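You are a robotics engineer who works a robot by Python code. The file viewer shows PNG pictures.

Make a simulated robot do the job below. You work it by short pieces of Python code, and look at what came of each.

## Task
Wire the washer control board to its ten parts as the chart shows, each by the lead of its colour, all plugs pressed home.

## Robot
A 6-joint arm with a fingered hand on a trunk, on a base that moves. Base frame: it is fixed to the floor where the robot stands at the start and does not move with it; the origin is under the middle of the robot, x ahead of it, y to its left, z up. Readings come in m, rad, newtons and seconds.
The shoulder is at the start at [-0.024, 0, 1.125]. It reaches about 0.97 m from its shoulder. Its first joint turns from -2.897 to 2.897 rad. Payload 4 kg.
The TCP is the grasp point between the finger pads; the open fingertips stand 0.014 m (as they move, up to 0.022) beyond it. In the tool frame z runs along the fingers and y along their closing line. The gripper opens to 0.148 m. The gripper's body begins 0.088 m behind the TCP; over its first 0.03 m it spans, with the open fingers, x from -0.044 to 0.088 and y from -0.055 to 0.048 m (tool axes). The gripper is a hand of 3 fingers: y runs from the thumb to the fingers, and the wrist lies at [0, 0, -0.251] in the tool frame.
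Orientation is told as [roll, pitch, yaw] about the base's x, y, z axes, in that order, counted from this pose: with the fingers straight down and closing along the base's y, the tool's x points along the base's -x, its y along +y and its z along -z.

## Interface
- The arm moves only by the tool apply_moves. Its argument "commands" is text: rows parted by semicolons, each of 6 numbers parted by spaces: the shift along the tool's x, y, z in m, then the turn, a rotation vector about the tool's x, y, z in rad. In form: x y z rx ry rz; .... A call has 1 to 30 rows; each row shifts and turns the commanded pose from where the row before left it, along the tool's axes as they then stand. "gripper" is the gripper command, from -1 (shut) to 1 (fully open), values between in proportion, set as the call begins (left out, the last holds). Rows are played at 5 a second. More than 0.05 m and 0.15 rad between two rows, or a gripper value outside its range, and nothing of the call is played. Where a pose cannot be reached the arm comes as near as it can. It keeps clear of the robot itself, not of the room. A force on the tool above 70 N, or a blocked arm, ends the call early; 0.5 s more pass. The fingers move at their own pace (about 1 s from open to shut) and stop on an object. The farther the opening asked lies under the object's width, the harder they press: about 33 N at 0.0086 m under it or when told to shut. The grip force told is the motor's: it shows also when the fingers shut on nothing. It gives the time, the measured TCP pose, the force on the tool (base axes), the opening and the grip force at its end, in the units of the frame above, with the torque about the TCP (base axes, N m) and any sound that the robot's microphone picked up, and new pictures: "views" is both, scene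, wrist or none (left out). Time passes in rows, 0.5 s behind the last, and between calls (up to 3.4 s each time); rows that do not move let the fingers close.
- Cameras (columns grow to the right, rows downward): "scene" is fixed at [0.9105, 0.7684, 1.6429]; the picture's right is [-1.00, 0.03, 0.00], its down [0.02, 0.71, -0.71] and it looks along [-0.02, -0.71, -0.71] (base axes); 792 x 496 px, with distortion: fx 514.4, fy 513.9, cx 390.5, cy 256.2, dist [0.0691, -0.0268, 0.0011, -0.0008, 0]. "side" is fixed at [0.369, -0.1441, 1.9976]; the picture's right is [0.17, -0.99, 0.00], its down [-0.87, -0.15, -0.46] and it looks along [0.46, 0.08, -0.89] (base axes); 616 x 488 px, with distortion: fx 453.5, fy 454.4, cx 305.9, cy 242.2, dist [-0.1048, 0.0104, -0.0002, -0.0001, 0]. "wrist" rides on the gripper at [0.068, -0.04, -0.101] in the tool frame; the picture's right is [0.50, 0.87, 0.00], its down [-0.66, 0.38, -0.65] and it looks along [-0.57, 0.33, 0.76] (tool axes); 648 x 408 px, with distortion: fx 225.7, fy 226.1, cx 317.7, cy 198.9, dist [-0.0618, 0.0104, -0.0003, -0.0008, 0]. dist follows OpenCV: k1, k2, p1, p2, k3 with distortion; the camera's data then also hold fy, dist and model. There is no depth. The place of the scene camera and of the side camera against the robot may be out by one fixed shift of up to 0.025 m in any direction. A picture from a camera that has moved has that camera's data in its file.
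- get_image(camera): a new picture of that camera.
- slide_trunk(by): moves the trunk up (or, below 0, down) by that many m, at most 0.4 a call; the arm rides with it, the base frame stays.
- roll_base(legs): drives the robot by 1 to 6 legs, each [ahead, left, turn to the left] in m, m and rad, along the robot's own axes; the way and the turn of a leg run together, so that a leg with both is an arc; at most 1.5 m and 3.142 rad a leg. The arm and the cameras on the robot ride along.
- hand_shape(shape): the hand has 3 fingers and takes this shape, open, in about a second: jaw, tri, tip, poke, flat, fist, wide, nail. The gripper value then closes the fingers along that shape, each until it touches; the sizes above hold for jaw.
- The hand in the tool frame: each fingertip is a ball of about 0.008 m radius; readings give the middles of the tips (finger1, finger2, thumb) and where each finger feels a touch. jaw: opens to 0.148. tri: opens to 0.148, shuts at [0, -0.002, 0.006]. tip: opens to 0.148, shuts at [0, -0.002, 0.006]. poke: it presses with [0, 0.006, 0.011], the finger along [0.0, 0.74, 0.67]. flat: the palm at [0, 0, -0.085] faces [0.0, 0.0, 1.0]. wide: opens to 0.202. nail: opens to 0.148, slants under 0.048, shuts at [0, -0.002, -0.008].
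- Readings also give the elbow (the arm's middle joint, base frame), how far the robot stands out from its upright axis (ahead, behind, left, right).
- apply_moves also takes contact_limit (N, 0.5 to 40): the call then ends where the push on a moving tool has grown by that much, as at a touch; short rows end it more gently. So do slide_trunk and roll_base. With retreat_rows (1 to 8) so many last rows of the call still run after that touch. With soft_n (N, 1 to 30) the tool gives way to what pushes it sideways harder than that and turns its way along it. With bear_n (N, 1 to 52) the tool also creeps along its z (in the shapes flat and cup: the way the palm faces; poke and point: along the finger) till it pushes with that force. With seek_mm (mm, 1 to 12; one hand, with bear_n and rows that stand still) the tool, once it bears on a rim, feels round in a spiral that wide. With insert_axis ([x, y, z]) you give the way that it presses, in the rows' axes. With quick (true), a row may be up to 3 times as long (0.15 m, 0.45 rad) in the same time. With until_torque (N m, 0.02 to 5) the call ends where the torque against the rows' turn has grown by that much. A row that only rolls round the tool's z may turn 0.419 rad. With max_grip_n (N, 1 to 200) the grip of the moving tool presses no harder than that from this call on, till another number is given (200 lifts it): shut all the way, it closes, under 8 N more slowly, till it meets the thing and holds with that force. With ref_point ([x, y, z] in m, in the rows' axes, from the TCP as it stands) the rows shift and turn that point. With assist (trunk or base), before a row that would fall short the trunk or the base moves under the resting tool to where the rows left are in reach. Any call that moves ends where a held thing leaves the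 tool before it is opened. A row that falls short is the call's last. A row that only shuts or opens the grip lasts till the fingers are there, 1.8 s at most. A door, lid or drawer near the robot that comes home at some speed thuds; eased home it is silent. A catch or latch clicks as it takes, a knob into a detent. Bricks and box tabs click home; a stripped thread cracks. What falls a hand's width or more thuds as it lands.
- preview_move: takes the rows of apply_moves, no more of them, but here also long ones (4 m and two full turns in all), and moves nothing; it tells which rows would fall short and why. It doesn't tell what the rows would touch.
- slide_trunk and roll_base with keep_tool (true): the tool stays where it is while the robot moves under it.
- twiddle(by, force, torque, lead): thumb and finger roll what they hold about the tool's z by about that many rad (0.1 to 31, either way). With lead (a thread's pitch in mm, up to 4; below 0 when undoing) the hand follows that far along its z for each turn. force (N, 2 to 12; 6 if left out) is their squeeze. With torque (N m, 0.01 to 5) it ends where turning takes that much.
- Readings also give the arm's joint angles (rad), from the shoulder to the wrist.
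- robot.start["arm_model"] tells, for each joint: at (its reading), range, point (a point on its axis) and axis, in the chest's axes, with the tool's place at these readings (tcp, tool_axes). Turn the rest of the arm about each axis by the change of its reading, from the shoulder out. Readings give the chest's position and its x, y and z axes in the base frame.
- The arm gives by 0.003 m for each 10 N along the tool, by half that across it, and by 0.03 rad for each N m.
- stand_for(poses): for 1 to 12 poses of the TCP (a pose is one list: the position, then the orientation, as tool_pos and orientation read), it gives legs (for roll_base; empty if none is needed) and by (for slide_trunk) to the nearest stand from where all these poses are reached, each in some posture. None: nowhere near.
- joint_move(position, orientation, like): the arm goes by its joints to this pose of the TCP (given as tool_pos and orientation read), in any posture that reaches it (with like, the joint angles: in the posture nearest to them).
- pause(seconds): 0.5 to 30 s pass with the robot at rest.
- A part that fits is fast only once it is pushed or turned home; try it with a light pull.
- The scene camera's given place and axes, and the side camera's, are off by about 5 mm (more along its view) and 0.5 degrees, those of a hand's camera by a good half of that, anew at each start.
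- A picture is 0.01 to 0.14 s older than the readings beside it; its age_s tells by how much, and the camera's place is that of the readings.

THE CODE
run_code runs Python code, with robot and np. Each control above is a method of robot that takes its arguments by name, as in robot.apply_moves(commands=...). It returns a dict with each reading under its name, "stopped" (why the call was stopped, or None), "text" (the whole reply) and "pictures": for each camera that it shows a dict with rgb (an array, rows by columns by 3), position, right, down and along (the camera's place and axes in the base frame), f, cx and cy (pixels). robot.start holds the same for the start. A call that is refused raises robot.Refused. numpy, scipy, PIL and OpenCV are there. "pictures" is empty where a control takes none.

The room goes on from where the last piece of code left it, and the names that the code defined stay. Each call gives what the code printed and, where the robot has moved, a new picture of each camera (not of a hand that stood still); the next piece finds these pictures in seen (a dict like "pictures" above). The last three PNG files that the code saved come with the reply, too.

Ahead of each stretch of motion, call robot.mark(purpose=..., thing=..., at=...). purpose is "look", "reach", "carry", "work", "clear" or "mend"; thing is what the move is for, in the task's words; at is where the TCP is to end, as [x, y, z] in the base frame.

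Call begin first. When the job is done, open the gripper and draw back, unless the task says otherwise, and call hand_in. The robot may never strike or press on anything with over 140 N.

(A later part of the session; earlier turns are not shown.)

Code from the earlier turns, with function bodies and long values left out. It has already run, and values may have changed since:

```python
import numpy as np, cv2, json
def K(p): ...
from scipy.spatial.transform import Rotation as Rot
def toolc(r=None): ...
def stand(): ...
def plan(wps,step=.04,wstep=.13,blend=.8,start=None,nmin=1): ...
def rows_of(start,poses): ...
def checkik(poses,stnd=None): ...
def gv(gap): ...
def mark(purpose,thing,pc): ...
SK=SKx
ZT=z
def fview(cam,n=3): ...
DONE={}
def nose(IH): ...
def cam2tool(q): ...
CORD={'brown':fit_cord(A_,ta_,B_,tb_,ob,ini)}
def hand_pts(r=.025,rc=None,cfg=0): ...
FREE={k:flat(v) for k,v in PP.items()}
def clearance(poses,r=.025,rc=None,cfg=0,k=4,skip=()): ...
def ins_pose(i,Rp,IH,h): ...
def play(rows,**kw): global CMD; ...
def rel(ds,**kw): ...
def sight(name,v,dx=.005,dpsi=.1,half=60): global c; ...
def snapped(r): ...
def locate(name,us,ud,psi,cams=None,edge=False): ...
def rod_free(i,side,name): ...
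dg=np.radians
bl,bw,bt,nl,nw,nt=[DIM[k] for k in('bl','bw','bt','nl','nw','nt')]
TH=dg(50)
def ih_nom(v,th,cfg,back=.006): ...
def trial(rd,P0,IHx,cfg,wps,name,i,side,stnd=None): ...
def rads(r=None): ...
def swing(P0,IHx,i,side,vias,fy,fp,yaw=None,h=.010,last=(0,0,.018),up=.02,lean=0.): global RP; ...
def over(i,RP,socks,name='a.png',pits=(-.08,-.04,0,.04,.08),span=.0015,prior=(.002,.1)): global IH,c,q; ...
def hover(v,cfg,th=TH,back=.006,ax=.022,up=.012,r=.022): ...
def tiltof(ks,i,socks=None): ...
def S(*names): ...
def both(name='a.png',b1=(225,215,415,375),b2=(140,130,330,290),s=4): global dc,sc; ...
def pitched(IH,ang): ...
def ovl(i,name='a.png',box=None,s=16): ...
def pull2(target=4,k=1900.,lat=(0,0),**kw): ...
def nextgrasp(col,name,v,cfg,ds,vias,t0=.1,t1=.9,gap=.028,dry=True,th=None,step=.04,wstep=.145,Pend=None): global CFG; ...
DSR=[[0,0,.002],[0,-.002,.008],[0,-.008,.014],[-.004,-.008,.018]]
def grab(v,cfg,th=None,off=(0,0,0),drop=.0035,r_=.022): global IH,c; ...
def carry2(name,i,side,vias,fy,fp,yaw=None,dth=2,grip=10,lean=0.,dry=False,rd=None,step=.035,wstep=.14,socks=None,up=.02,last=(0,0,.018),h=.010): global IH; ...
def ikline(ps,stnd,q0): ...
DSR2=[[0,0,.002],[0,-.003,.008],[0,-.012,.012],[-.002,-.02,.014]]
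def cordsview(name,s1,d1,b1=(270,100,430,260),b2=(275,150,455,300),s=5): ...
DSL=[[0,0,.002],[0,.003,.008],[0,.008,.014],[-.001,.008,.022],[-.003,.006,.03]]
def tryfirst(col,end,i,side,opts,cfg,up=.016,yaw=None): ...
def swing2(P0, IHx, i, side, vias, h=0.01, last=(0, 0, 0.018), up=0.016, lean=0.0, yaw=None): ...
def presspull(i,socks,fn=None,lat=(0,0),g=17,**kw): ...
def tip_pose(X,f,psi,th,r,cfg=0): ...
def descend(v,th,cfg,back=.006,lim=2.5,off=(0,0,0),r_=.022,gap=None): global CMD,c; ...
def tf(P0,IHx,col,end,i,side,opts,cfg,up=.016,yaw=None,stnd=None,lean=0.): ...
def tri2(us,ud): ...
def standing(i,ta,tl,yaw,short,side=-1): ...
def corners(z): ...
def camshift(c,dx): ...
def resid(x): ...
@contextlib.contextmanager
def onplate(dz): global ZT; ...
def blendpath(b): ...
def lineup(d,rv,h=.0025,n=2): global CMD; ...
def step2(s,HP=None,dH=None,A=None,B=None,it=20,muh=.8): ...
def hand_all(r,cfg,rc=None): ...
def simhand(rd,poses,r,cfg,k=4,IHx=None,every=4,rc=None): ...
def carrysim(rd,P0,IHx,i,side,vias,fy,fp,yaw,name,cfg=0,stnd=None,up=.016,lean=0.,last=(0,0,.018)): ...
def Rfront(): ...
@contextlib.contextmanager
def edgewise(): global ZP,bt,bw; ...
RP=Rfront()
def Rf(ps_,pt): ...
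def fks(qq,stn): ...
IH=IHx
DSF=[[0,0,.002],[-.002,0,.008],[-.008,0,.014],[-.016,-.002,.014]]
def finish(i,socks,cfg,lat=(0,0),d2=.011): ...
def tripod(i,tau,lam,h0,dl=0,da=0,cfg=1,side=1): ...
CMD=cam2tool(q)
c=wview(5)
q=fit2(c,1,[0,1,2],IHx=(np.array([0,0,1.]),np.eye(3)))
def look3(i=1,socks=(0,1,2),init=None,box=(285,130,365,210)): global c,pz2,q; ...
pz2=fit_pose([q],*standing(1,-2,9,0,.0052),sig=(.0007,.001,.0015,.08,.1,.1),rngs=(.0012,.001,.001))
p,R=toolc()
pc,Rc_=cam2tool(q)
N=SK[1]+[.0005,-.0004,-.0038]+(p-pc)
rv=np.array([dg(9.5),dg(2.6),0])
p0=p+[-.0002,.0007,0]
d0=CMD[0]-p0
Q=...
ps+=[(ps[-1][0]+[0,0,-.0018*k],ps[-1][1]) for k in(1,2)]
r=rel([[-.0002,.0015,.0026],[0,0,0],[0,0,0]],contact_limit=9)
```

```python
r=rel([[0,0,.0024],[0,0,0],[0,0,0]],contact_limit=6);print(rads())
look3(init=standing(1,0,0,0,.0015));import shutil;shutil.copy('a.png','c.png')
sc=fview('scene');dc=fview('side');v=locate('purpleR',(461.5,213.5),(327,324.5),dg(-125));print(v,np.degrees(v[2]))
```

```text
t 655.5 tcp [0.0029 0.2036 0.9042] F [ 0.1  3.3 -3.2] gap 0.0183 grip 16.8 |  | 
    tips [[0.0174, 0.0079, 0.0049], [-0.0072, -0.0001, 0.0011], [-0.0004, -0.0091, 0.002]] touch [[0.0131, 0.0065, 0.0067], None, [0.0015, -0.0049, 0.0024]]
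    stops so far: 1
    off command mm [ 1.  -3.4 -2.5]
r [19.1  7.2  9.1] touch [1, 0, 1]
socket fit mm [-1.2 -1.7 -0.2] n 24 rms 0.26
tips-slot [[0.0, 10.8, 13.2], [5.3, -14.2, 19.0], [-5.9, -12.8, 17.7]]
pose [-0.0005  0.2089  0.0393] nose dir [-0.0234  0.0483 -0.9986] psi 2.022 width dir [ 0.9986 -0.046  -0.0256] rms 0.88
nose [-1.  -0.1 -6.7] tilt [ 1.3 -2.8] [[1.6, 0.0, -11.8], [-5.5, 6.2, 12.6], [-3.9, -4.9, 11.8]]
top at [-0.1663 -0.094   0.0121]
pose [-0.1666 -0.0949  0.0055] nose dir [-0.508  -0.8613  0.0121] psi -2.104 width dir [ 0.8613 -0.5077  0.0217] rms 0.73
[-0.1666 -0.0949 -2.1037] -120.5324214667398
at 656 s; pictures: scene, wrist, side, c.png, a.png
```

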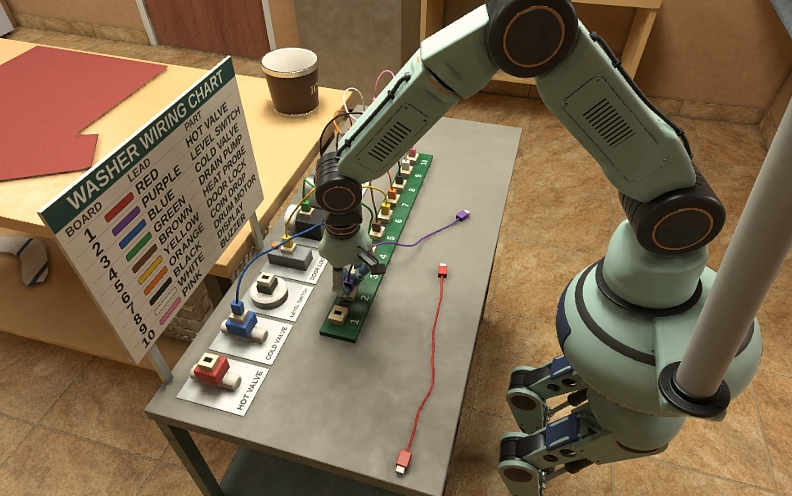

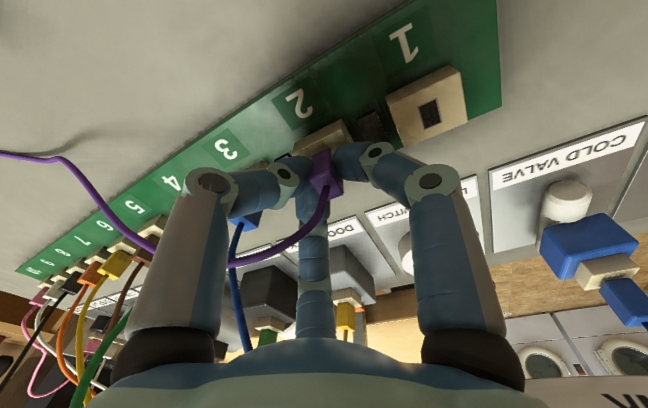

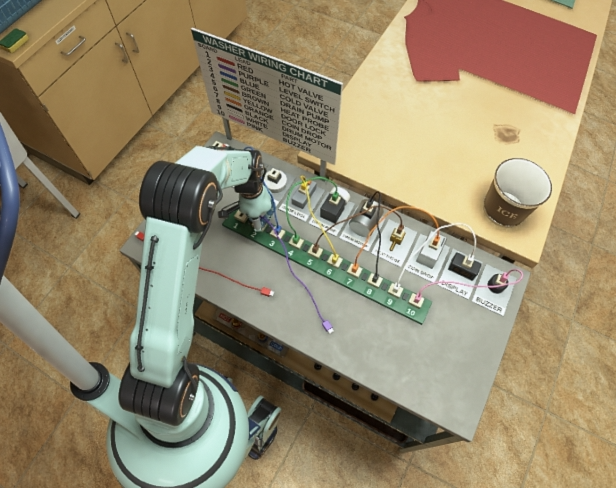

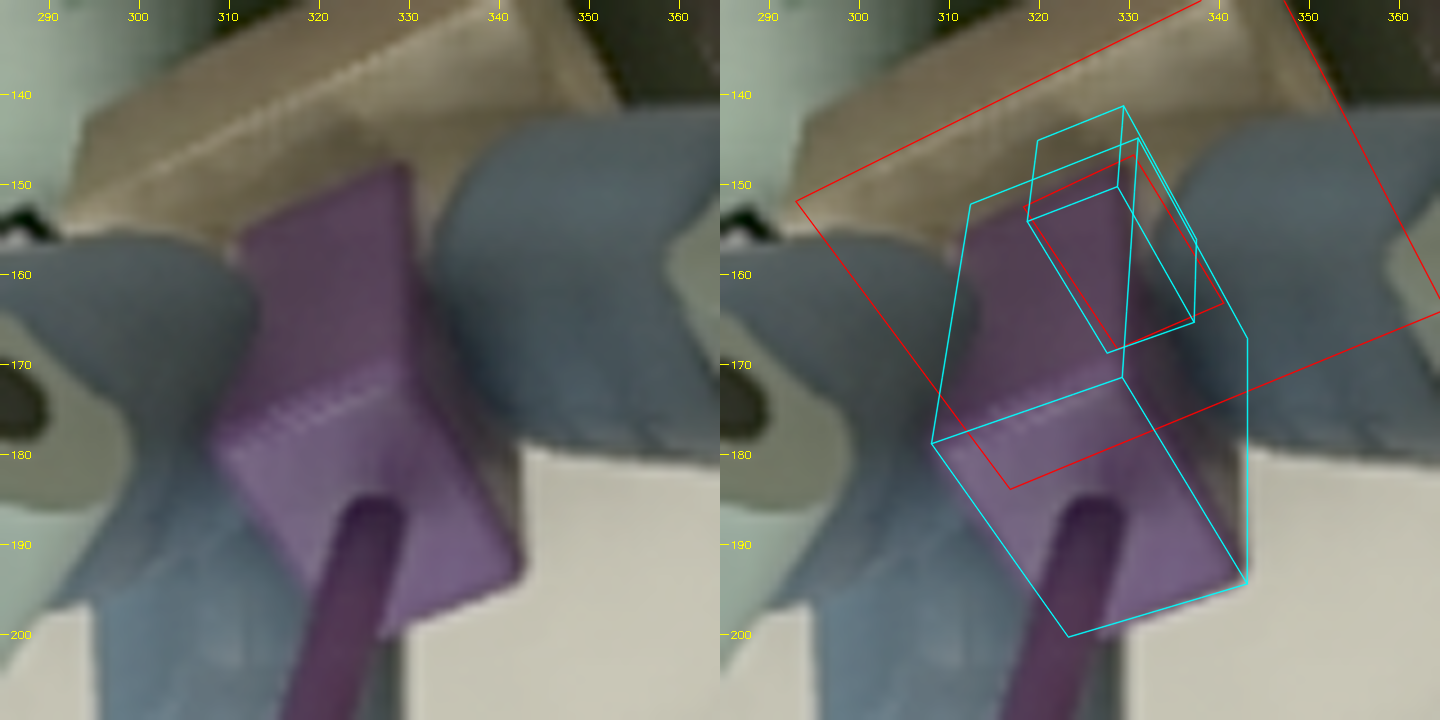

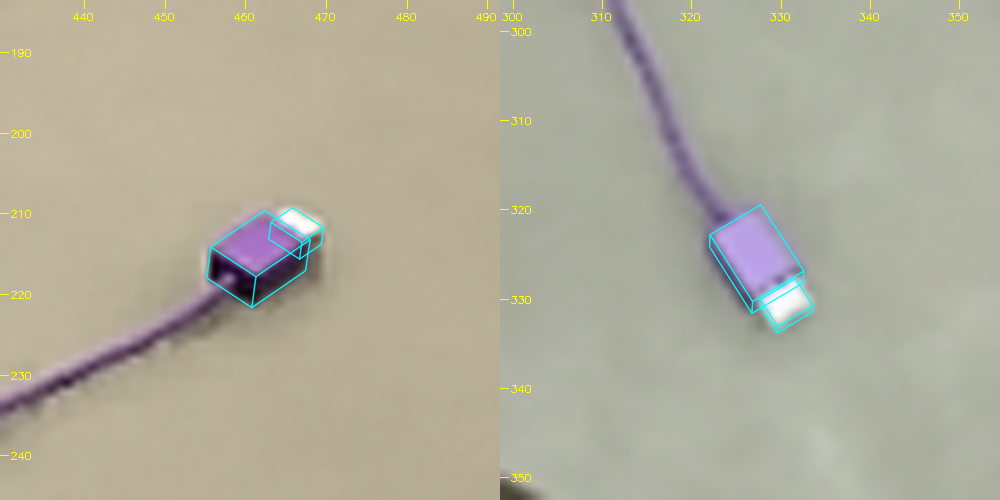

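```python
DONE[1]='purple';FREE.pop('purpleL',None);CMD=toolc()
rdp=rod_free(1,1,'purpleR');print(np.round(CORD['purple'][::2]-[0,0,ZT],3).tolist())
cordsview('a.png',sc,dc,b1=(220,150,480,340),b2=(220,130,400,345),s=4)
print(TH)
DSV=[[0,0,.002],[0,.002,.008],[-.001,.005,.016],[-.004,.007,.024]]
vs=v+[0,0,dg(5)]
for vias in([(-.03,.225,.13),(-.11,.12,.14),(-.15,-.03,.09)],[(-.04,.22,.125),(-.13,.08,.12)]):
    ps=nextgrasp('purple','purpleR',vs,0,DSV,vias,t0=.15,t1=.9,gap=.027,th=dg(51))
    r2=simhand(rdp,[CMD]+ps,.0215,0)
for th in(48,51,54):
  for sk in(0,5,10):
    P,IHx=ih_nom(v+[0,0,dg(sk)],dg(th),0);print(th,sk,checkik([P]),clearance([P,hover(v+[0,0,dg(sk)],0,th=dg(th))],r=.0215,cfg=0,k=3,skip=('purpleR','cord purple')))
```

```text
tw0 -0.45
[[0.0, 0.21, 0.048], [-0.004, 0.2, 0.078], [-0.015, 0.175, 0.095], [-0.027, 0.147, 0.097], [-0.04, 0.119, 0.089], [-0.053, 0.093, 0.075], [-0.066, 0.069, 0.059], [-0.08, 0.045, 0.043], [-0.095, 0.021, 0.028], [-0.111, -0.004, 0.017], [-0.127, -0.031, 0.009], [-0.144, -0.058, 0.006], [-0.161, -0.085, 0.005]]
0.8726646259971648
16 rows margin 0.49 reach 0.519 jump 0.10 [((-6.1, 0, 21), 'cord blue'), ((17.3, 11, 47), 'cord green'), ((18.1, 0, 12), 'cord purple'), ((19.4, 11, 12), 'purpleR'), ((26.1, 11, 0), 'table')]
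 force [0.0, 0.0, 0.0, 0.0, 0.0, 0.0, 0.0, 0.0, 0.0, 0.0, 0.0, 0.0, 0.0, 0.0, 0.0, 0.0] max 0.00 
 dist [17, 18, 18, 7, 16, 21, 28, 33, 43, 54, 57, 59, 61, 61, 50, 41]
  p [-0.166 -0.095  0.006] nose [-0.56 -0.83 -0.  ] face [-0.01  0.    1.  ] twist -0.29 [[-0.008, 0.188, 0.088], [-0.032, 0.131, 0.094], [-0.057, 0.079, 0.068], [-0.084, 0.031, 0.036], [-0.116, -0.02, 0.014], [-0.151, -0.073, 0.006]]
16 rows margin 0.49 reach 0.519 jump 0.10 [((-9.1, 0, 21), 'cord blue'), ((13.5, 0, 12), 'cord purple'), ((17.3, 11, 47), 'cord green'), ((19.4, 11, 12), 'purpleR'), ((26.1, 11, 0), 'table')]
 force [0.0, 0.0, 0.0, 0.0, 0.0, 0.0, 0.0, 0.0, 0.0, 0.0, 0.0, 0.0, 0.0, 0.0, 0.0, 0.0] max 0.00 
 dist [17, 18, 18, 7, 15, 15, 23, 27, 33, 43, 52, 56, 57, 55, 47, 40]
  p [-0.166 -0.095  0.006] nose [-0.56 -0.83 -0.  ] face [-0.01  0.    1.  ] twist -0.29 [[-0.008, 0.188, 0.088], [-0.032, 0.131, 0.094], [-0.057, 0.079, 0.068], [-0.084, 0.031, 0.036], [-0.116, -0.02, 0.014], [-0.151, -0.073, 0.006]]
48 0 margin 0.52 reach 0.441 jump 0.73 [((-1.4, 0, 0), 'table'), ((13.7, 0, 47), 'cord green'), ((38.2, 0, 47), 'cord yellow')]
48 5 margin 0.47 reach 0.426 jump 0.81 [((-1.4, 0, 0), 'table'), ((22.7, 0, 47), 'cord green'), ((48.7, 0, 20), 'board')]
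48 10 margin 0.42 reach 0.411 jump 0.90 [((-1.4, 0, 0), 'table'), ((34.5, 0, 47), 'cord green'), ((51.3, 0, 20), 'board')]
51 0 margin 0.54 reach 0.447 jump 0.74 [((-1.4, 0, 0), 'table'), ((2.5, 0, 47), 'cord green'), ((32.8, 0, 47), 'cord yellow')]
51 5 margin 0.49 reach 0.432 jump 0.82 [((-1.4, 0, 0), 'table'), ((13.2, 0, 47), 'cord green'), ((47.7, 0, 20), 'board')]
51 10 margin 0.44 reach 0.416 jump 0.90 [((-1.4, 0, 0), 'table'), ((26.7, 0, 47), 'cord green'), ((50.4, 0, 20), 'board')]
54 0 margin 0.56 reach 0.453 jump 0.75 [((-7.8, 0, 47), 'cord green'), ((-1.5, 0, 0), 'table'), ((29.1, 0, 47), 'cord yellow')]
54 5 margin 0.51 reach 0.437 jump 0.83 [((-1.5, 0, 0), 'table'), ((4.8, 0, 47), 'cord green'), ((46.9, 0, 20), 'board')]
54 10 margin 0.45 reach 0.421 jump 0.91 [((-1.5, 0, 0), 'table'), ((20.1, 0, 47), 'cord green'), ((49.6, 0, 20), 'board')]
at 656 s; pictures: a.png
```

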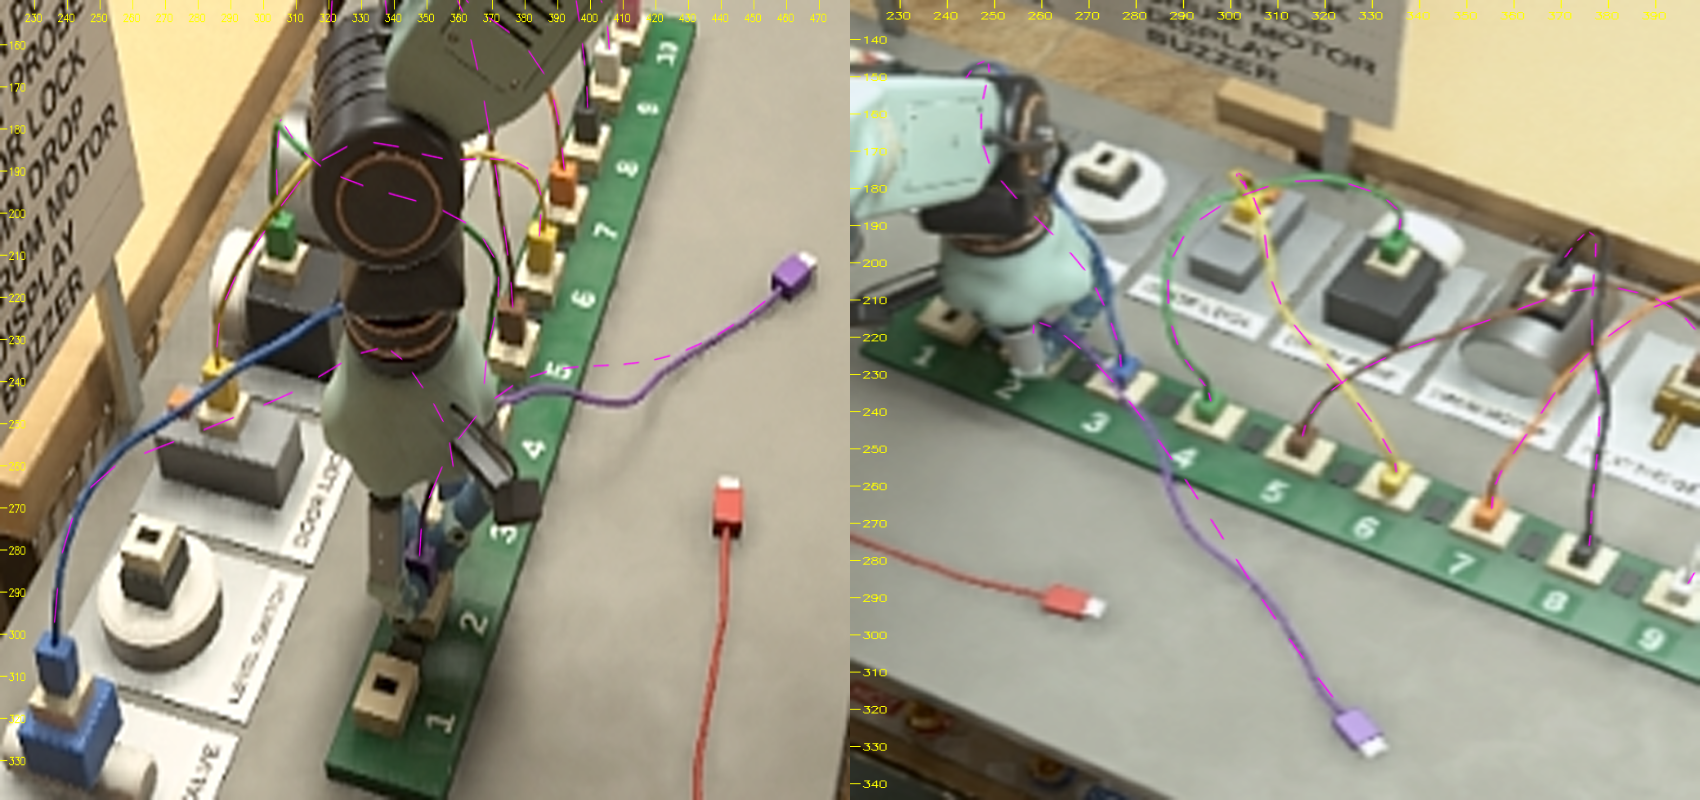

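```python
DSV=[[0,0,.002],[0,.003,.008],[0,.007,.016],[-.003,.011,.022]]
vias=[(-.035,.232,.128),(-.115,.12,.135),(-.15,-.03,.085)]
ps=nextgrasp('purple','purpleR',vs,0,DSV,vias,t0=.15,t1=.9,gap=.027,th=dg(51));r2=simhand(rdp,[CMD]+ps,.0215,0)
r=nextgrasp('purple','purpleR',vs,0,DSV,vias,t0=.15,t1=.9,gap=.027,th=dg(51),dry=False)
w=sight('purpleR',v);print(w,np.degrees(w[2]))
both('b.png',(215,170,405,350),(200,110,380,290),4)
```

```text
16 rows margin 0.49 reach 0.523 jump 0.10 [((-7.1, 0, 21), 'cord blue'), ((17.3, 11, 47), 'cord green'), ((19.4, 11, 12), 'purpleR'), ((19.6, 0, 12), 'cord purple'), ((26.1, 11, 0), 'table')]
 force [0.0, 0.0, 0.0, 0.0, 0.0, 0.0, 0.0, 0.0, 0.0, 0.0, 0.0, 0.0, 0.0, 0.0, 0.0, 0.0] max 0.00 
 dist [17, 18, 18, 7, 18, 23, 31, 34, 43, 51, 55, 56, 57, 56, 48, 41]
  p [-0.166 -0.095  0.006] nose [-0.56 -0.83 -0.  ] face [-0.01  0.    1.  ] twist -0.29 [[-0.008, 0.188, 0.088], [-0.032, 0.131, 0.094], [-0.057, 0.079, 0.068], [-0.084, 0.031, 0.036], [-0.116, -0.02, 0.014], [-0.151, -0.073, 0.006]]
16 rows margin 0.49 reach 0.523 jump 0.10 [((-7.1, 0, 21), 'cord blue'), ((17.3, 11, 47), 'cord green'), ((19.4, 11, 12), 'purpleR'), ((19.6, 0, 12), 'cord purple'), ((26.1, 11, 0), 'table')]
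t 659.8 tcp [-0.1589 -0.0752  0.908 ] F [ 0.1  0.  -0.1] gap 0.0268 grip 0.1 |  | 
    stops so far: 1
    off command mm [-1.3  0.9  1.3]
flat [-0.1666 -0.0936 -2.0874] moved [-0.      0.0012  0.0163]
[-0.1666 -0.0936 -2.0874] -119.5995943819884
at 660 s; pictures: scene, wrist, side, a.png, b.png
```

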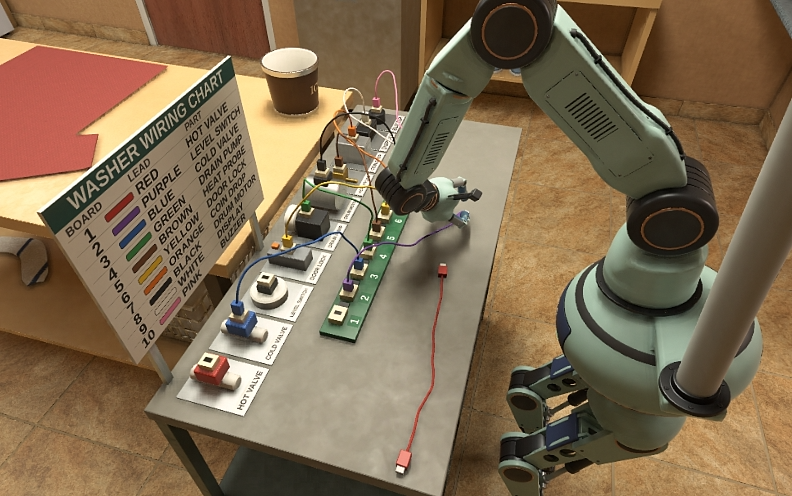

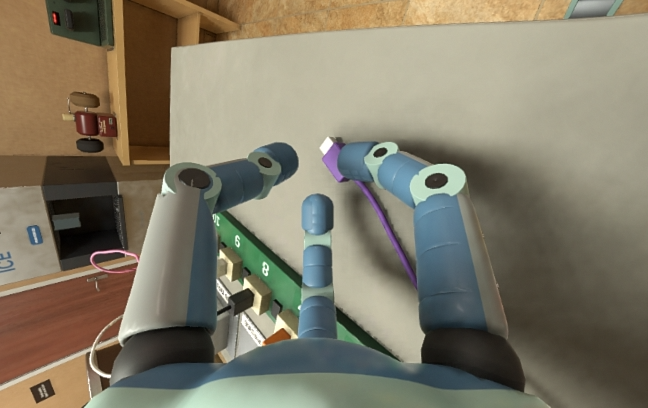

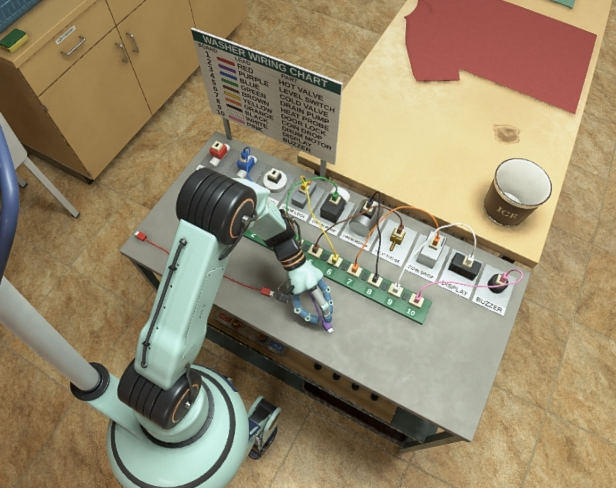

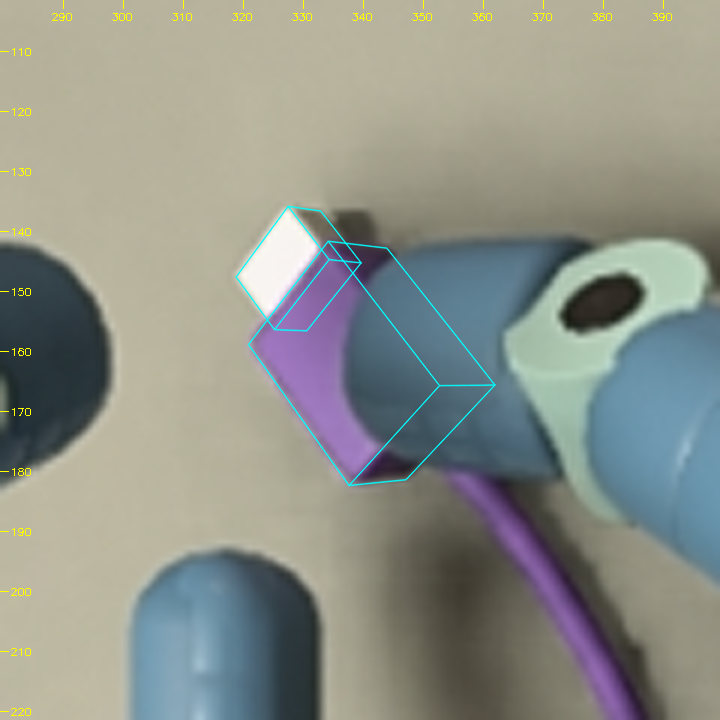

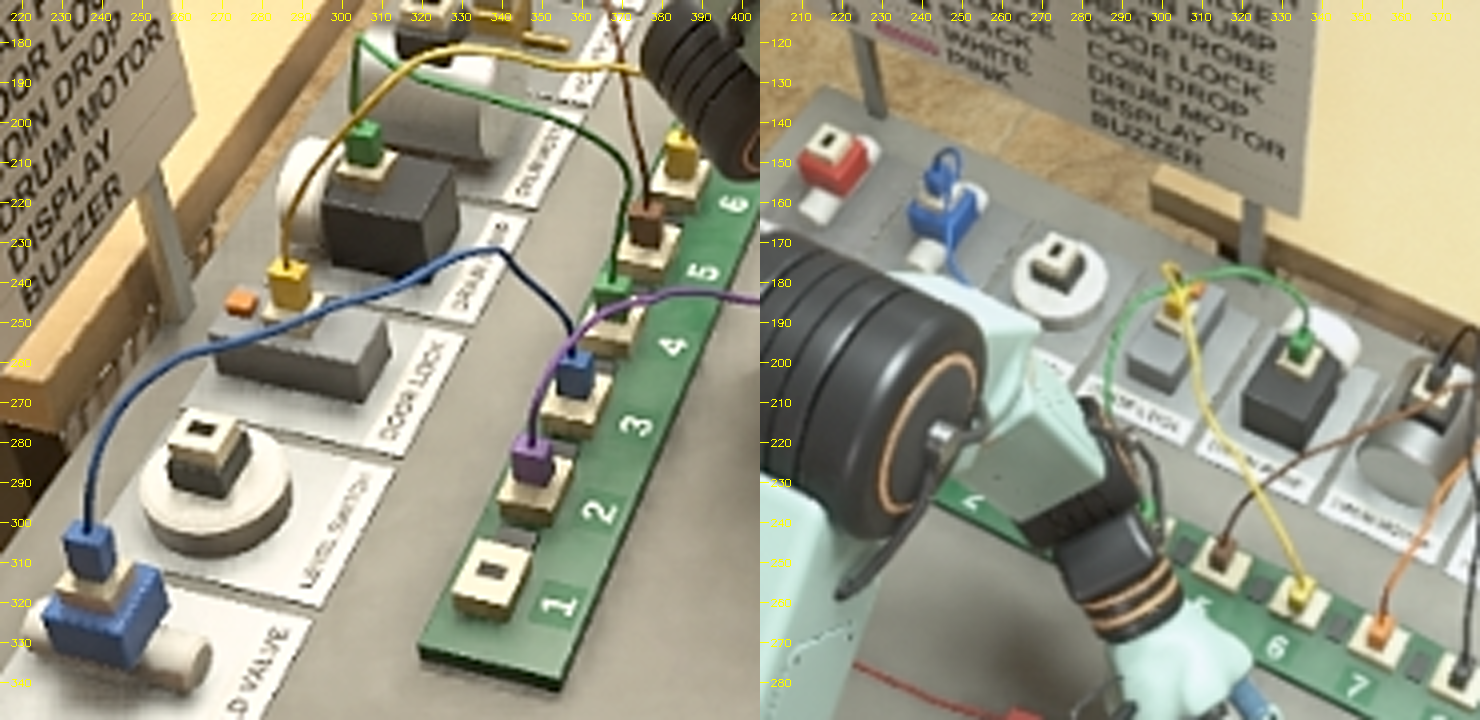

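```python
_=tiltof([sc],1,[0,1,2])
print(SK[12]-[0,0,ZT],SK[10]-[0,0,ZT],stand())
vs=w+[0,0,dg(5)];P0,IHx=ih_nom(vs,dg(51),0);IHx=pitched(IHx,dg(2))
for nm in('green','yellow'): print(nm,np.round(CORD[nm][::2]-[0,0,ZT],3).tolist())
for vias,fy,fp in (([(-.15,-.03,.10),(-.11,.10,.21),(-.02,.19,.265),(.09,.235,.25),(.145,.25,.17)],[.1,.5,.9,1,1],[.05,.3,.55,.65,.8]),
                   ([(-.15,-.03,.10),(-.11,.10,.21),(-.02,.19,.265),(.09,.235,.25),(.145,.25,.17)],[.1,.5,.9,1,1],[.1,.45,.8,1,1])):
    wps=swing(P0,IHx,12,-1,vias,fy,fp,lean=.035)
    r2=trial(rdp,P0,IHx,0,wps,'purpleR',12,-1)
    s0,ps=plan(wps,.035,.14,.8,start=P0)
    for nm in('green','yellow','blue'):
        H,rad=hand_pts(.0165,.008,0);Xc=CORD[nm];o=[]
        for p,R in ps[8:]:
            d=np.linalg.norm((H@R.T+p)[:,None]-np.r_[Xc,(Xc[1:]+Xc[:-1])/2],axis=2).min(1)-rad;o.append((int(d.min()*1e3),int(d.argmin())))
        print(nm,o)
S('hand_pts','hand_all')
```

```text
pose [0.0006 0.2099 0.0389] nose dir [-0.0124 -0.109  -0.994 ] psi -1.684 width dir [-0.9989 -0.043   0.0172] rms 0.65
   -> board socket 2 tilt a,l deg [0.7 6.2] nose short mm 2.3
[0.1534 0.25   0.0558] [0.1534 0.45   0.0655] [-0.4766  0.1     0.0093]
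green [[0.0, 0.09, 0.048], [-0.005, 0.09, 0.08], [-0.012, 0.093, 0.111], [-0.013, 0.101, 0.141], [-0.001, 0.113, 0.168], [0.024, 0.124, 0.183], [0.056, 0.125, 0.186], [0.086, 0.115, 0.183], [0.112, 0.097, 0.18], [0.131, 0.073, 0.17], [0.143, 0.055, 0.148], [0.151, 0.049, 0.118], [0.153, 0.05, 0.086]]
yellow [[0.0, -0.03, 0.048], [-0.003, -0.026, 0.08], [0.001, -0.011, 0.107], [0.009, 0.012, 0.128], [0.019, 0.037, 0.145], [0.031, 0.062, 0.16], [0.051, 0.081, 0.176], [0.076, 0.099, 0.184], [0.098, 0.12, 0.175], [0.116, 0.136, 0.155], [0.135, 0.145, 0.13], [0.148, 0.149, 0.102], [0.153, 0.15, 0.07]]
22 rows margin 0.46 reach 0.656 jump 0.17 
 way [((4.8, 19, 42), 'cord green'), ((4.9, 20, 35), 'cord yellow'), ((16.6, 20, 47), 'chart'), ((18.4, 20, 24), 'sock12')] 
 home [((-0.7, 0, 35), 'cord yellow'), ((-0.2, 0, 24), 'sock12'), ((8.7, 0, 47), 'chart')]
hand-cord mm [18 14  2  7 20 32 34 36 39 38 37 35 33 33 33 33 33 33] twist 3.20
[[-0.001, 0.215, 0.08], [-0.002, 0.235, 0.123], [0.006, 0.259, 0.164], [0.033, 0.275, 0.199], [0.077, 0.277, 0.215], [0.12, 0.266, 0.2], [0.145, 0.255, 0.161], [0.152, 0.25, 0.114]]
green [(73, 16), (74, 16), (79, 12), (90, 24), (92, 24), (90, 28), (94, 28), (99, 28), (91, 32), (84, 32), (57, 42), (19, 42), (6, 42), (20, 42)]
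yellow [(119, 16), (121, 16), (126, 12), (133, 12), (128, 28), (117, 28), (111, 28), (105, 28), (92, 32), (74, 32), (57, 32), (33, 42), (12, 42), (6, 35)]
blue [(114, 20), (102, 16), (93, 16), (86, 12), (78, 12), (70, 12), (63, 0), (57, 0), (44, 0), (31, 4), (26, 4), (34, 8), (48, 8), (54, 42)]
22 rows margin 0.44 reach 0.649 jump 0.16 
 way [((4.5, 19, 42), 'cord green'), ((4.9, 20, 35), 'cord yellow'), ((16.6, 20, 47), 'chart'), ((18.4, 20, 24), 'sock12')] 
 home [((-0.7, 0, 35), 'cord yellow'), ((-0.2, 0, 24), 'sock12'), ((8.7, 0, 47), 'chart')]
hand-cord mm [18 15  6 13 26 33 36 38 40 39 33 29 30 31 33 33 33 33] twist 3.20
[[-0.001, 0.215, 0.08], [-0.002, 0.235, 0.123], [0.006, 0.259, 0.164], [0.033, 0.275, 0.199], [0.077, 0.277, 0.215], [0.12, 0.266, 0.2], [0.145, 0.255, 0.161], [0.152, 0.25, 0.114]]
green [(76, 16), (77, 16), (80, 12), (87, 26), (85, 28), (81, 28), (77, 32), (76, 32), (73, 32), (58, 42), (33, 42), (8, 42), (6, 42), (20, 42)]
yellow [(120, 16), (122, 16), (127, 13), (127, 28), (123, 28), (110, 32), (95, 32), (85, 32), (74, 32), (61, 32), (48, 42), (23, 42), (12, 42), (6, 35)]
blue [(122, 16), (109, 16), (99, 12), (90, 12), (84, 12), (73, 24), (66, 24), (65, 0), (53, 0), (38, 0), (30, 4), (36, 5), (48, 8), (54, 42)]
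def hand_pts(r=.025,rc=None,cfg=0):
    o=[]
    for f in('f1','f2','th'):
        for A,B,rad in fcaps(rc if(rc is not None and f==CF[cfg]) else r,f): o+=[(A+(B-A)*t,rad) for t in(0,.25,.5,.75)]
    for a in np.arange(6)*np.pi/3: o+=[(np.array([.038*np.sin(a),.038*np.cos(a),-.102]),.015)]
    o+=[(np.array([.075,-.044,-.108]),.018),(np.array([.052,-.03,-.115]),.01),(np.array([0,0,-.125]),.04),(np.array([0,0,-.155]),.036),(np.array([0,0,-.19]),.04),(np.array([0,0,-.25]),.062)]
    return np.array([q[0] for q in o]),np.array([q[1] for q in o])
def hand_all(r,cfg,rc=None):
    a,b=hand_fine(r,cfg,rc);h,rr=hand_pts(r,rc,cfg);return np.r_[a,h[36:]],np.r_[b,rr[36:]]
at 660 s; pictures: none, as the robot has not moved
```

```python
H,rad=hand_pts(.0165,.008,0)
for p,R in ps[-6:]+[ins_pose(12,RP,IHx,-nl)]: print(np.round(p-[0,0,ZT],3),'cam',np.round(H[42]@R.T+p-[0,0,ZT],3),'stalk',np.round(H[43]@R.T+p-[0,0,ZT],3),'palm',np.round(H[44]@R.T+p-[0,0,ZT],3))
S('over','lineup','okpair','find_flat','pitched','_cf')
```

```text
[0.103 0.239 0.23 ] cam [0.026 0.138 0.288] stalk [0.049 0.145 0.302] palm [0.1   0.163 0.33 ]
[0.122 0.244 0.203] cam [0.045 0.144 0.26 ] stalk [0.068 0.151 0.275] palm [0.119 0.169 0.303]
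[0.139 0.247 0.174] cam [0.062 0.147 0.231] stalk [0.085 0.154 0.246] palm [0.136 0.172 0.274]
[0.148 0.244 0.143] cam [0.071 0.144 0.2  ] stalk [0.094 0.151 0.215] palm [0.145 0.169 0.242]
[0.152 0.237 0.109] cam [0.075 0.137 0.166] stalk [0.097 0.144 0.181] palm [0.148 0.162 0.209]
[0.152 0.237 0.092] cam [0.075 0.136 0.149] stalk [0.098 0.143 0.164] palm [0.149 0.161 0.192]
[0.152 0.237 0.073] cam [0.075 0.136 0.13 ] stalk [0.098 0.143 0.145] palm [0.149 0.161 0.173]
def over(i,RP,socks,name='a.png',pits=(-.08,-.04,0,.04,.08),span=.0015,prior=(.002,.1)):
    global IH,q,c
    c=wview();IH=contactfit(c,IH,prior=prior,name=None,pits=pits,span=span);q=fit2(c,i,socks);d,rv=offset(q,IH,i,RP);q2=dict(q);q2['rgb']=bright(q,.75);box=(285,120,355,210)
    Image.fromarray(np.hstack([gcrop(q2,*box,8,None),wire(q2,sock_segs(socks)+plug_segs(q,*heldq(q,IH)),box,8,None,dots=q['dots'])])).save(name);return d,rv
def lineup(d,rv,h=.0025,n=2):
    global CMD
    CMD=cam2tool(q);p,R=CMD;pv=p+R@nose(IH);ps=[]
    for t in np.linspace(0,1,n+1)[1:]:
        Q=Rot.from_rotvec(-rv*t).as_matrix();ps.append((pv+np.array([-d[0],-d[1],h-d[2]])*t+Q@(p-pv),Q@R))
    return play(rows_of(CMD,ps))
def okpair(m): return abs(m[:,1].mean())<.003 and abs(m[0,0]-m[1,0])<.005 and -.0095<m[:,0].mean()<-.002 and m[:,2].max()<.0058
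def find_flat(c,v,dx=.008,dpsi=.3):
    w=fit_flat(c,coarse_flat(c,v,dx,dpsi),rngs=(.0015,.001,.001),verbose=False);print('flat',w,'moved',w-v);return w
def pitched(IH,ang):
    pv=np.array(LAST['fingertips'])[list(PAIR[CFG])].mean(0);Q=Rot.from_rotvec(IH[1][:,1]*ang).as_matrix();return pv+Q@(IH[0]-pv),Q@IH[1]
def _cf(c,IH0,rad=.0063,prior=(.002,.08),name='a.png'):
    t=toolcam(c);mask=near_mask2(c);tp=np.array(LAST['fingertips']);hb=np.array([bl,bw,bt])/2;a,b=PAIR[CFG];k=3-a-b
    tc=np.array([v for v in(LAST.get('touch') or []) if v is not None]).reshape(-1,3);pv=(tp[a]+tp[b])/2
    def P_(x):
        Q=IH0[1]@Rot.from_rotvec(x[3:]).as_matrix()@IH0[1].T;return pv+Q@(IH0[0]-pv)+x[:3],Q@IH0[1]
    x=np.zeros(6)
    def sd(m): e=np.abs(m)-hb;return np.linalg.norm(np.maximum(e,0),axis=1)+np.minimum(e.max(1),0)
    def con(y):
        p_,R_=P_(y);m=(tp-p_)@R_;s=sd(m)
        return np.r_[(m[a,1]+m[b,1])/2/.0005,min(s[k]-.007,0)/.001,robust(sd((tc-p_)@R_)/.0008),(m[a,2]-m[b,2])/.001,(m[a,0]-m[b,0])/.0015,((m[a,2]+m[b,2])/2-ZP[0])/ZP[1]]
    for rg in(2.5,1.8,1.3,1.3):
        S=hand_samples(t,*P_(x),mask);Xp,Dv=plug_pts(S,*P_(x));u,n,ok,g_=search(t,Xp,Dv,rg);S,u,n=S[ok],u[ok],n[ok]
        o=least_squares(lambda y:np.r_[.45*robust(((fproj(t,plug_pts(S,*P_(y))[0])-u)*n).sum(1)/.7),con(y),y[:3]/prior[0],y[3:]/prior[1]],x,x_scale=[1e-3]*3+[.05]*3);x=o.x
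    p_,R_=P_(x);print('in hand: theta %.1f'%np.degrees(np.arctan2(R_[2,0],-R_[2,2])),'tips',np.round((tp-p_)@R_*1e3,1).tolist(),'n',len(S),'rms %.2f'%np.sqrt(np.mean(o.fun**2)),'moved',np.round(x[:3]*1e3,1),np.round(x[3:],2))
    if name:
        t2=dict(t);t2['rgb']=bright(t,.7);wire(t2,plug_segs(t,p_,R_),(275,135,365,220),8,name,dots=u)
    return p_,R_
at 660 s; pictures: none, as the robot has not moved
```

```python
mark('reach','purple lead, plug',np.r_[w[:2],ZT+.012])
w,m,ok=grab(w,0,th=dg(51),off=(0,0,dg(4)),r_=.0213)
```

```text
t 662.9 tcp [-0.1648 -0.0892  0.8804] F [-0.5  0.2  2.8] gap 0.0268 grip 0.0 | stopped in row 10: the force on the tool changed by as much as was ask | 
    tips [[0.018, 0.0104, 0.0059], [-0.0179, 0.0094, 0.0056], [-0.0008, -0.0207, 0.0057]] touch [[0.0212, 0.0174, 0.0115], [-0.0208, 0.0166, 0.0111], None]
    stops so far: 1
    off command mm [0. 0. 0.]
flat [-0.1653 -0.094  -2.0933] moved [ 0.0013 -0.0003 -0.0059]
pair in the plug frame mm [[-3.8, -20.2, 2.6], [-6.3, 15.6, 3.6]] r [20.8 20.2 20.7] touch [1, 1, 0]
t 664.0 tcp [-0.1629 -0.0906  0.8763] F [-0.1  0.6  1.3] gap 0.0174 grip 4.9 |  | 
    tips [[0.0154, 0.0044, 0.005], [-0.0149, 0.0052, 0.0047], [0.001, -0.0113, 0.0041]] touch [[0.01, 0.0048, 0.0054], [-0.0101, 0.0059, 0.0062], None]
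    stops so far: 1
    off command mm [-0.  -2.3 -0.6]
r [16.  15.8 11.3] touch [1, 1, 0]
coarse [-0.5  0.   0.5] -0.04 in hand: theta 50.1 tips [[-3.7, -15.3, 2.7], [-4.9, 15.0, 2.5], [5.4, -0.8, 15.5]] n 80 rms 0.31 moved [-0.2 -0.2 -0.4] [-0.01  0.03 -0.02]
at 664 s; pictures: scene, wrist, side, a.png
```

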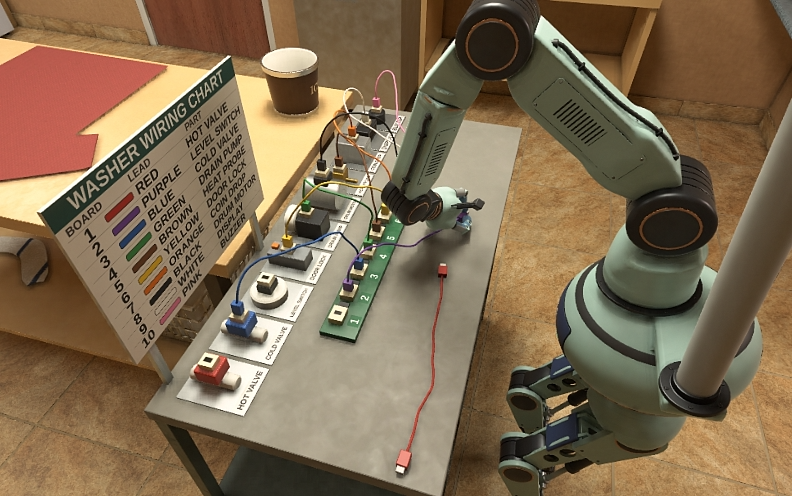

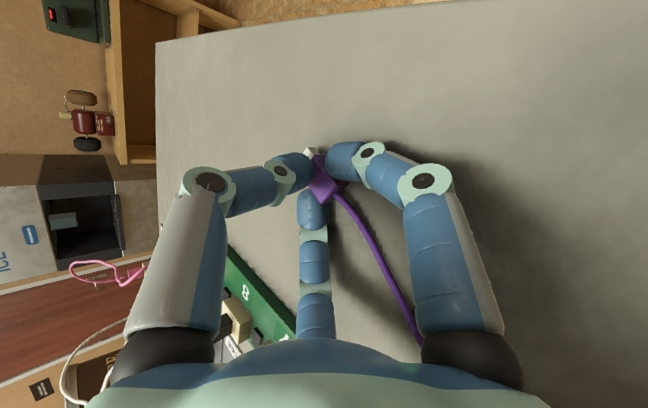

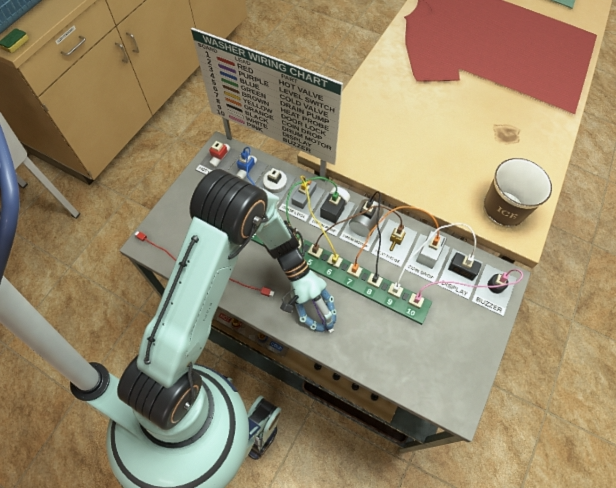

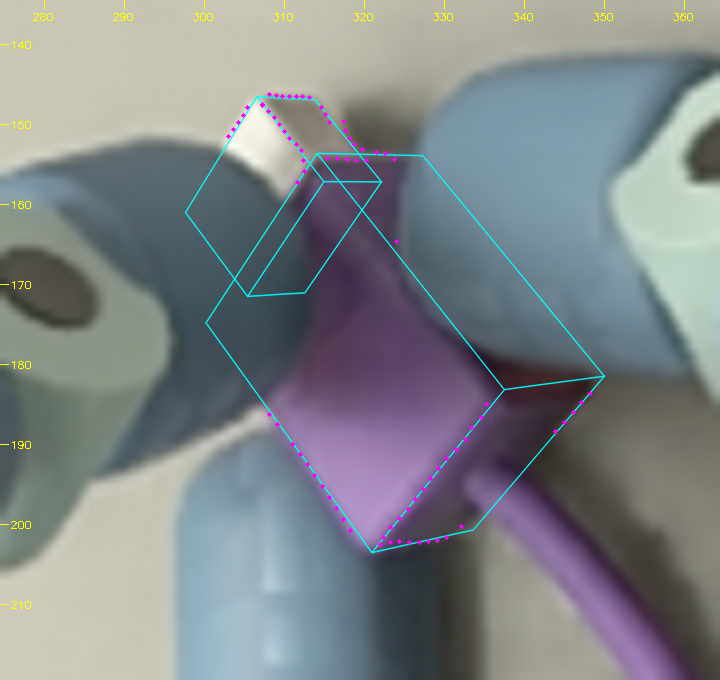

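```python
CMD=cam2tool(c)
vias=[(-.152,-.035,.10),(-.11,.10,.205),(-.02,.195,.258),(.09,.245,.245),(.147,.258,.17)];fy=[.1,.5,.9,1,1];fp=[.15,.5,.8,.93,.95]
ps=carry2('purpleR',12,-1,vias,fy,fp,lean=.035,dry=True,rd=rdp,last=(0,.008,.02),h=.011)
for nm in('green','yellow','blue'):
    Xc=CORD[nm];o=[]
    for p,R in ps[8:]:
        d=np.linalg.norm((H@R.T+p)[:,None]-np.r_[Xc,(Xc[1:]+Xc[:-1])/2],axis=2).min(1)-rad;o.append((int(d.min()*1e3),int(d.argmin())))
    print(nm,o)
print([np.round(p+R@nose(IH)-[0,0,ZT],3).tolist() for p,R in ps[10:]])
```

```text
22 rows margin 0.41 reach 0.646 jump 0.14
[((6.6, 20, 39), 'cord yellow'), ((12.6, 19, 42), 'cord green'), ((20.5, 20, 24), 'sock12'), ((20.9, 20, 47), 'chart'), ((22.0, 17, 4), 'cord blue')]
hand-cord mm [16 16 11 16 27 33 35 36 37 37 33 29 29 30 33 33 33 33] twist 3.19
[[-0.001, 0.215, 0.08], [-0.002, 0.236, 0.123], [0.006, 0.259, 0.164], [0.033, 0.276, 0.199], [0.077, 0.278, 0.215], [0.12, 0.267, 0.201], [0.145, 0.255, 0.162], [0.152, 0.25, 0.115]]
green [(75, 16), (75, 13), (78, 12), (83, 28), (82, 28), (81, 29), (79, 32), (81, 32), (81, 32), (67, 42), (43, 42), (18, 42), (14, 42), (23, 42)]
yellow [(119, 16), (121, 16), (126, 16), (125, 28), (122, 29), (110, 32), (99, 32), (92, 32), (83, 32), (70, 32), (59, 32), (32, 42), (18, 35), (8, 35)]
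blue [(121, 16), (106, 16), (94, 12), (84, 12), (77, 12), (66, 24), (58, 24), (58, 0), (46, 0), (32, 0), (24, 4), (27, 5), (41, 8), (50, 42)]
[[-0.06, 0.147, 0.207], [-0.038, 0.173, 0.22], [-0.013, 0.196, 0.227], [0.017, 0.213, 0.226], [0.048, 0.229, 0.223], [0.078, 0.244, 0.218], [0.103, 0.253, 0.201], [0.124, 0.259, 0.175], [0.142, 0.262, 0.147], [0.151, 0.261, 0.116], [0.153, 0.255, 0.083], [0.153, 0.249, 0.067]]
at 664 s; pictures: none, as the robot has not moved
```

```python
d,rv=carry2('purpleR',12,-1,vias,fy,fp,lean=.035,last=(0,.008,.02),h=.011,socks=[12,11])
```

```text
22 rows margin 0.41 reach 0.646 jump 0.14
[((6.6, 20, 39), 'cord yellow'), ((12.6, 19, 42), 'cord green'), ((20.5, 20, 24), 'sock12'), ((20.9, 20, 47), 'chart'), ((22.0, 17, 4), 'cord blue')]
t 669.2 tcp [0.1531 0.2402 0.9526] F [ 0.4 -0.1 -0.4] gap 0.0164 grip 10.1 |  | 
    tips [[0.0135, 0.0043, 0.0041], [-0.0138, 0.0041, 0.0044], [-0.0002, -0.0086, 0.0021]] touch [[0.0087, 0.0043, 0.0046], [-0.0086, 0.0036, 0.004], [-0.0003, -0.0022, 0.0063]]
    stops so far: 1
    off command mm [ 0.6 -0.4 -0.1]
coarse [0. 0. 1.] 0 in hand: theta 53.8 tips [[-4.7, -13.6, 2.7], [-4.3, 13.7, 2.2], [1.3, 0.3, 14.1]] n 78 rms 0.25 moved [-0.2 -0.1  0.1] [0.03 0.03 0.02]
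socket fit mm [ 0.1  0.9 -1.5] n 56 rms 0.50
nose - slot mm [1.5 0.8 9.9] plug rot [ 0.036 -0.019 -0.033]
at 669 s; pictures: scene, wrist, side, a.png
```

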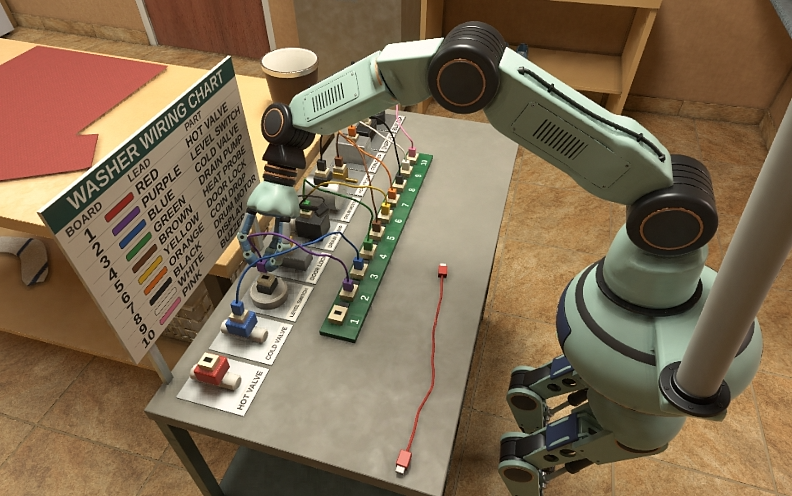

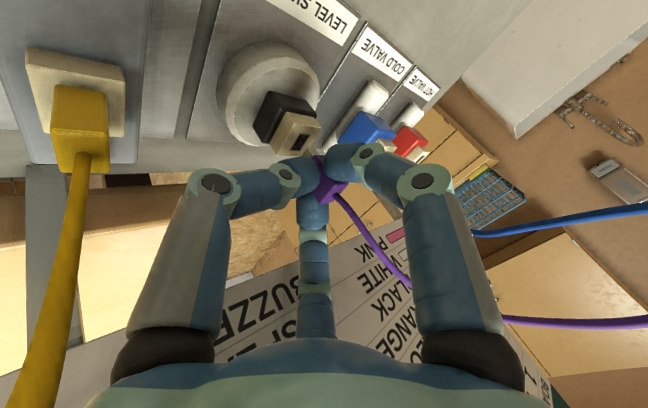

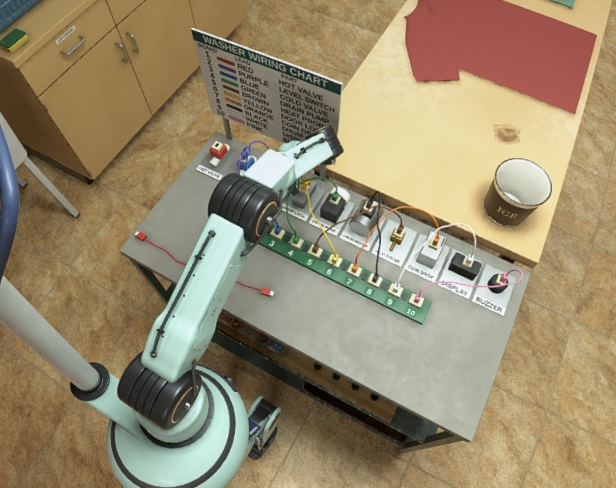

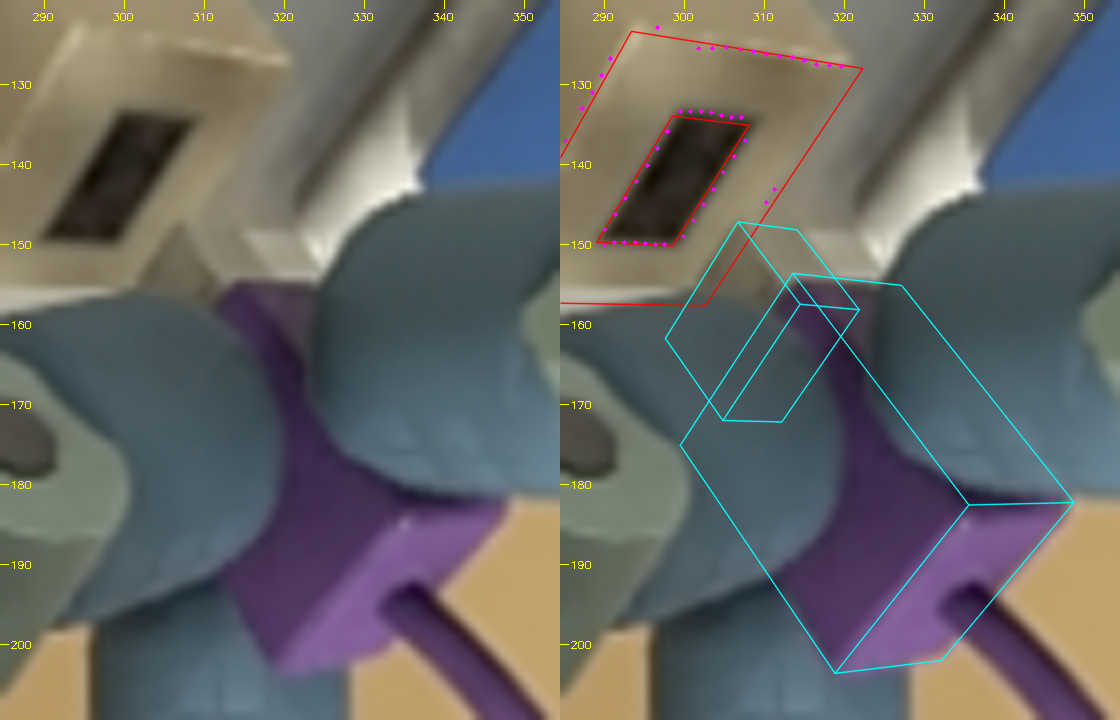

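```python
r=lineup(d*[.85,.85,1],rv*[.9,.7,.6],h=.003)
d,rv=over(12,RP,[12,11],pits=(-.03,0,.03),span=.001,prior=(.001,.05));ovl(12,'b.png',box=(285,128,330,171))
```

```text
t 670.2 tcp [0.1517 0.2393 0.9466] F [-0.9  0.1  0.7] gap 0.0164 grip 10.0 |  | 
    tips [[0.0135, 0.0043, 0.0041], [-0.014, 0.0053, 0.0034], [-0.0002, -0.0086, 0.0021]] touch [[0.0091, 0.0042, 0.0051], [-0.0086, 0.005, 0.0041], [-0.0004, -0.0015, 0.0054]]
    stops so far: 1
    off command mm [-0.7 -2.4  1.7]
coarse [ 0.   0.  -0.5] -0.03 in hand: theta 53.3 tips [[-4.8, -13.6, 2.8], [-5.8, 14.0, 2.3], [1.4, 0.1, 14.3]] n 76 rms 0.29 moved [ 0.1 -0.2 -0.1] [-0.02  0.02  0.  ]
socket fit mm [ 0.2  0.1 -0.5] n 38 rms 0.47
nose - slot mm [-0.8 -1.6  3.9] plug rot [-0.011 -0.008  0.009]
px per mm a,l,z [[-0.76, 1.14], [1.13, 0.12], [0.72, 1.07]]
at 670 s; pictures: scene, wrist, side, a.png, b.png
```

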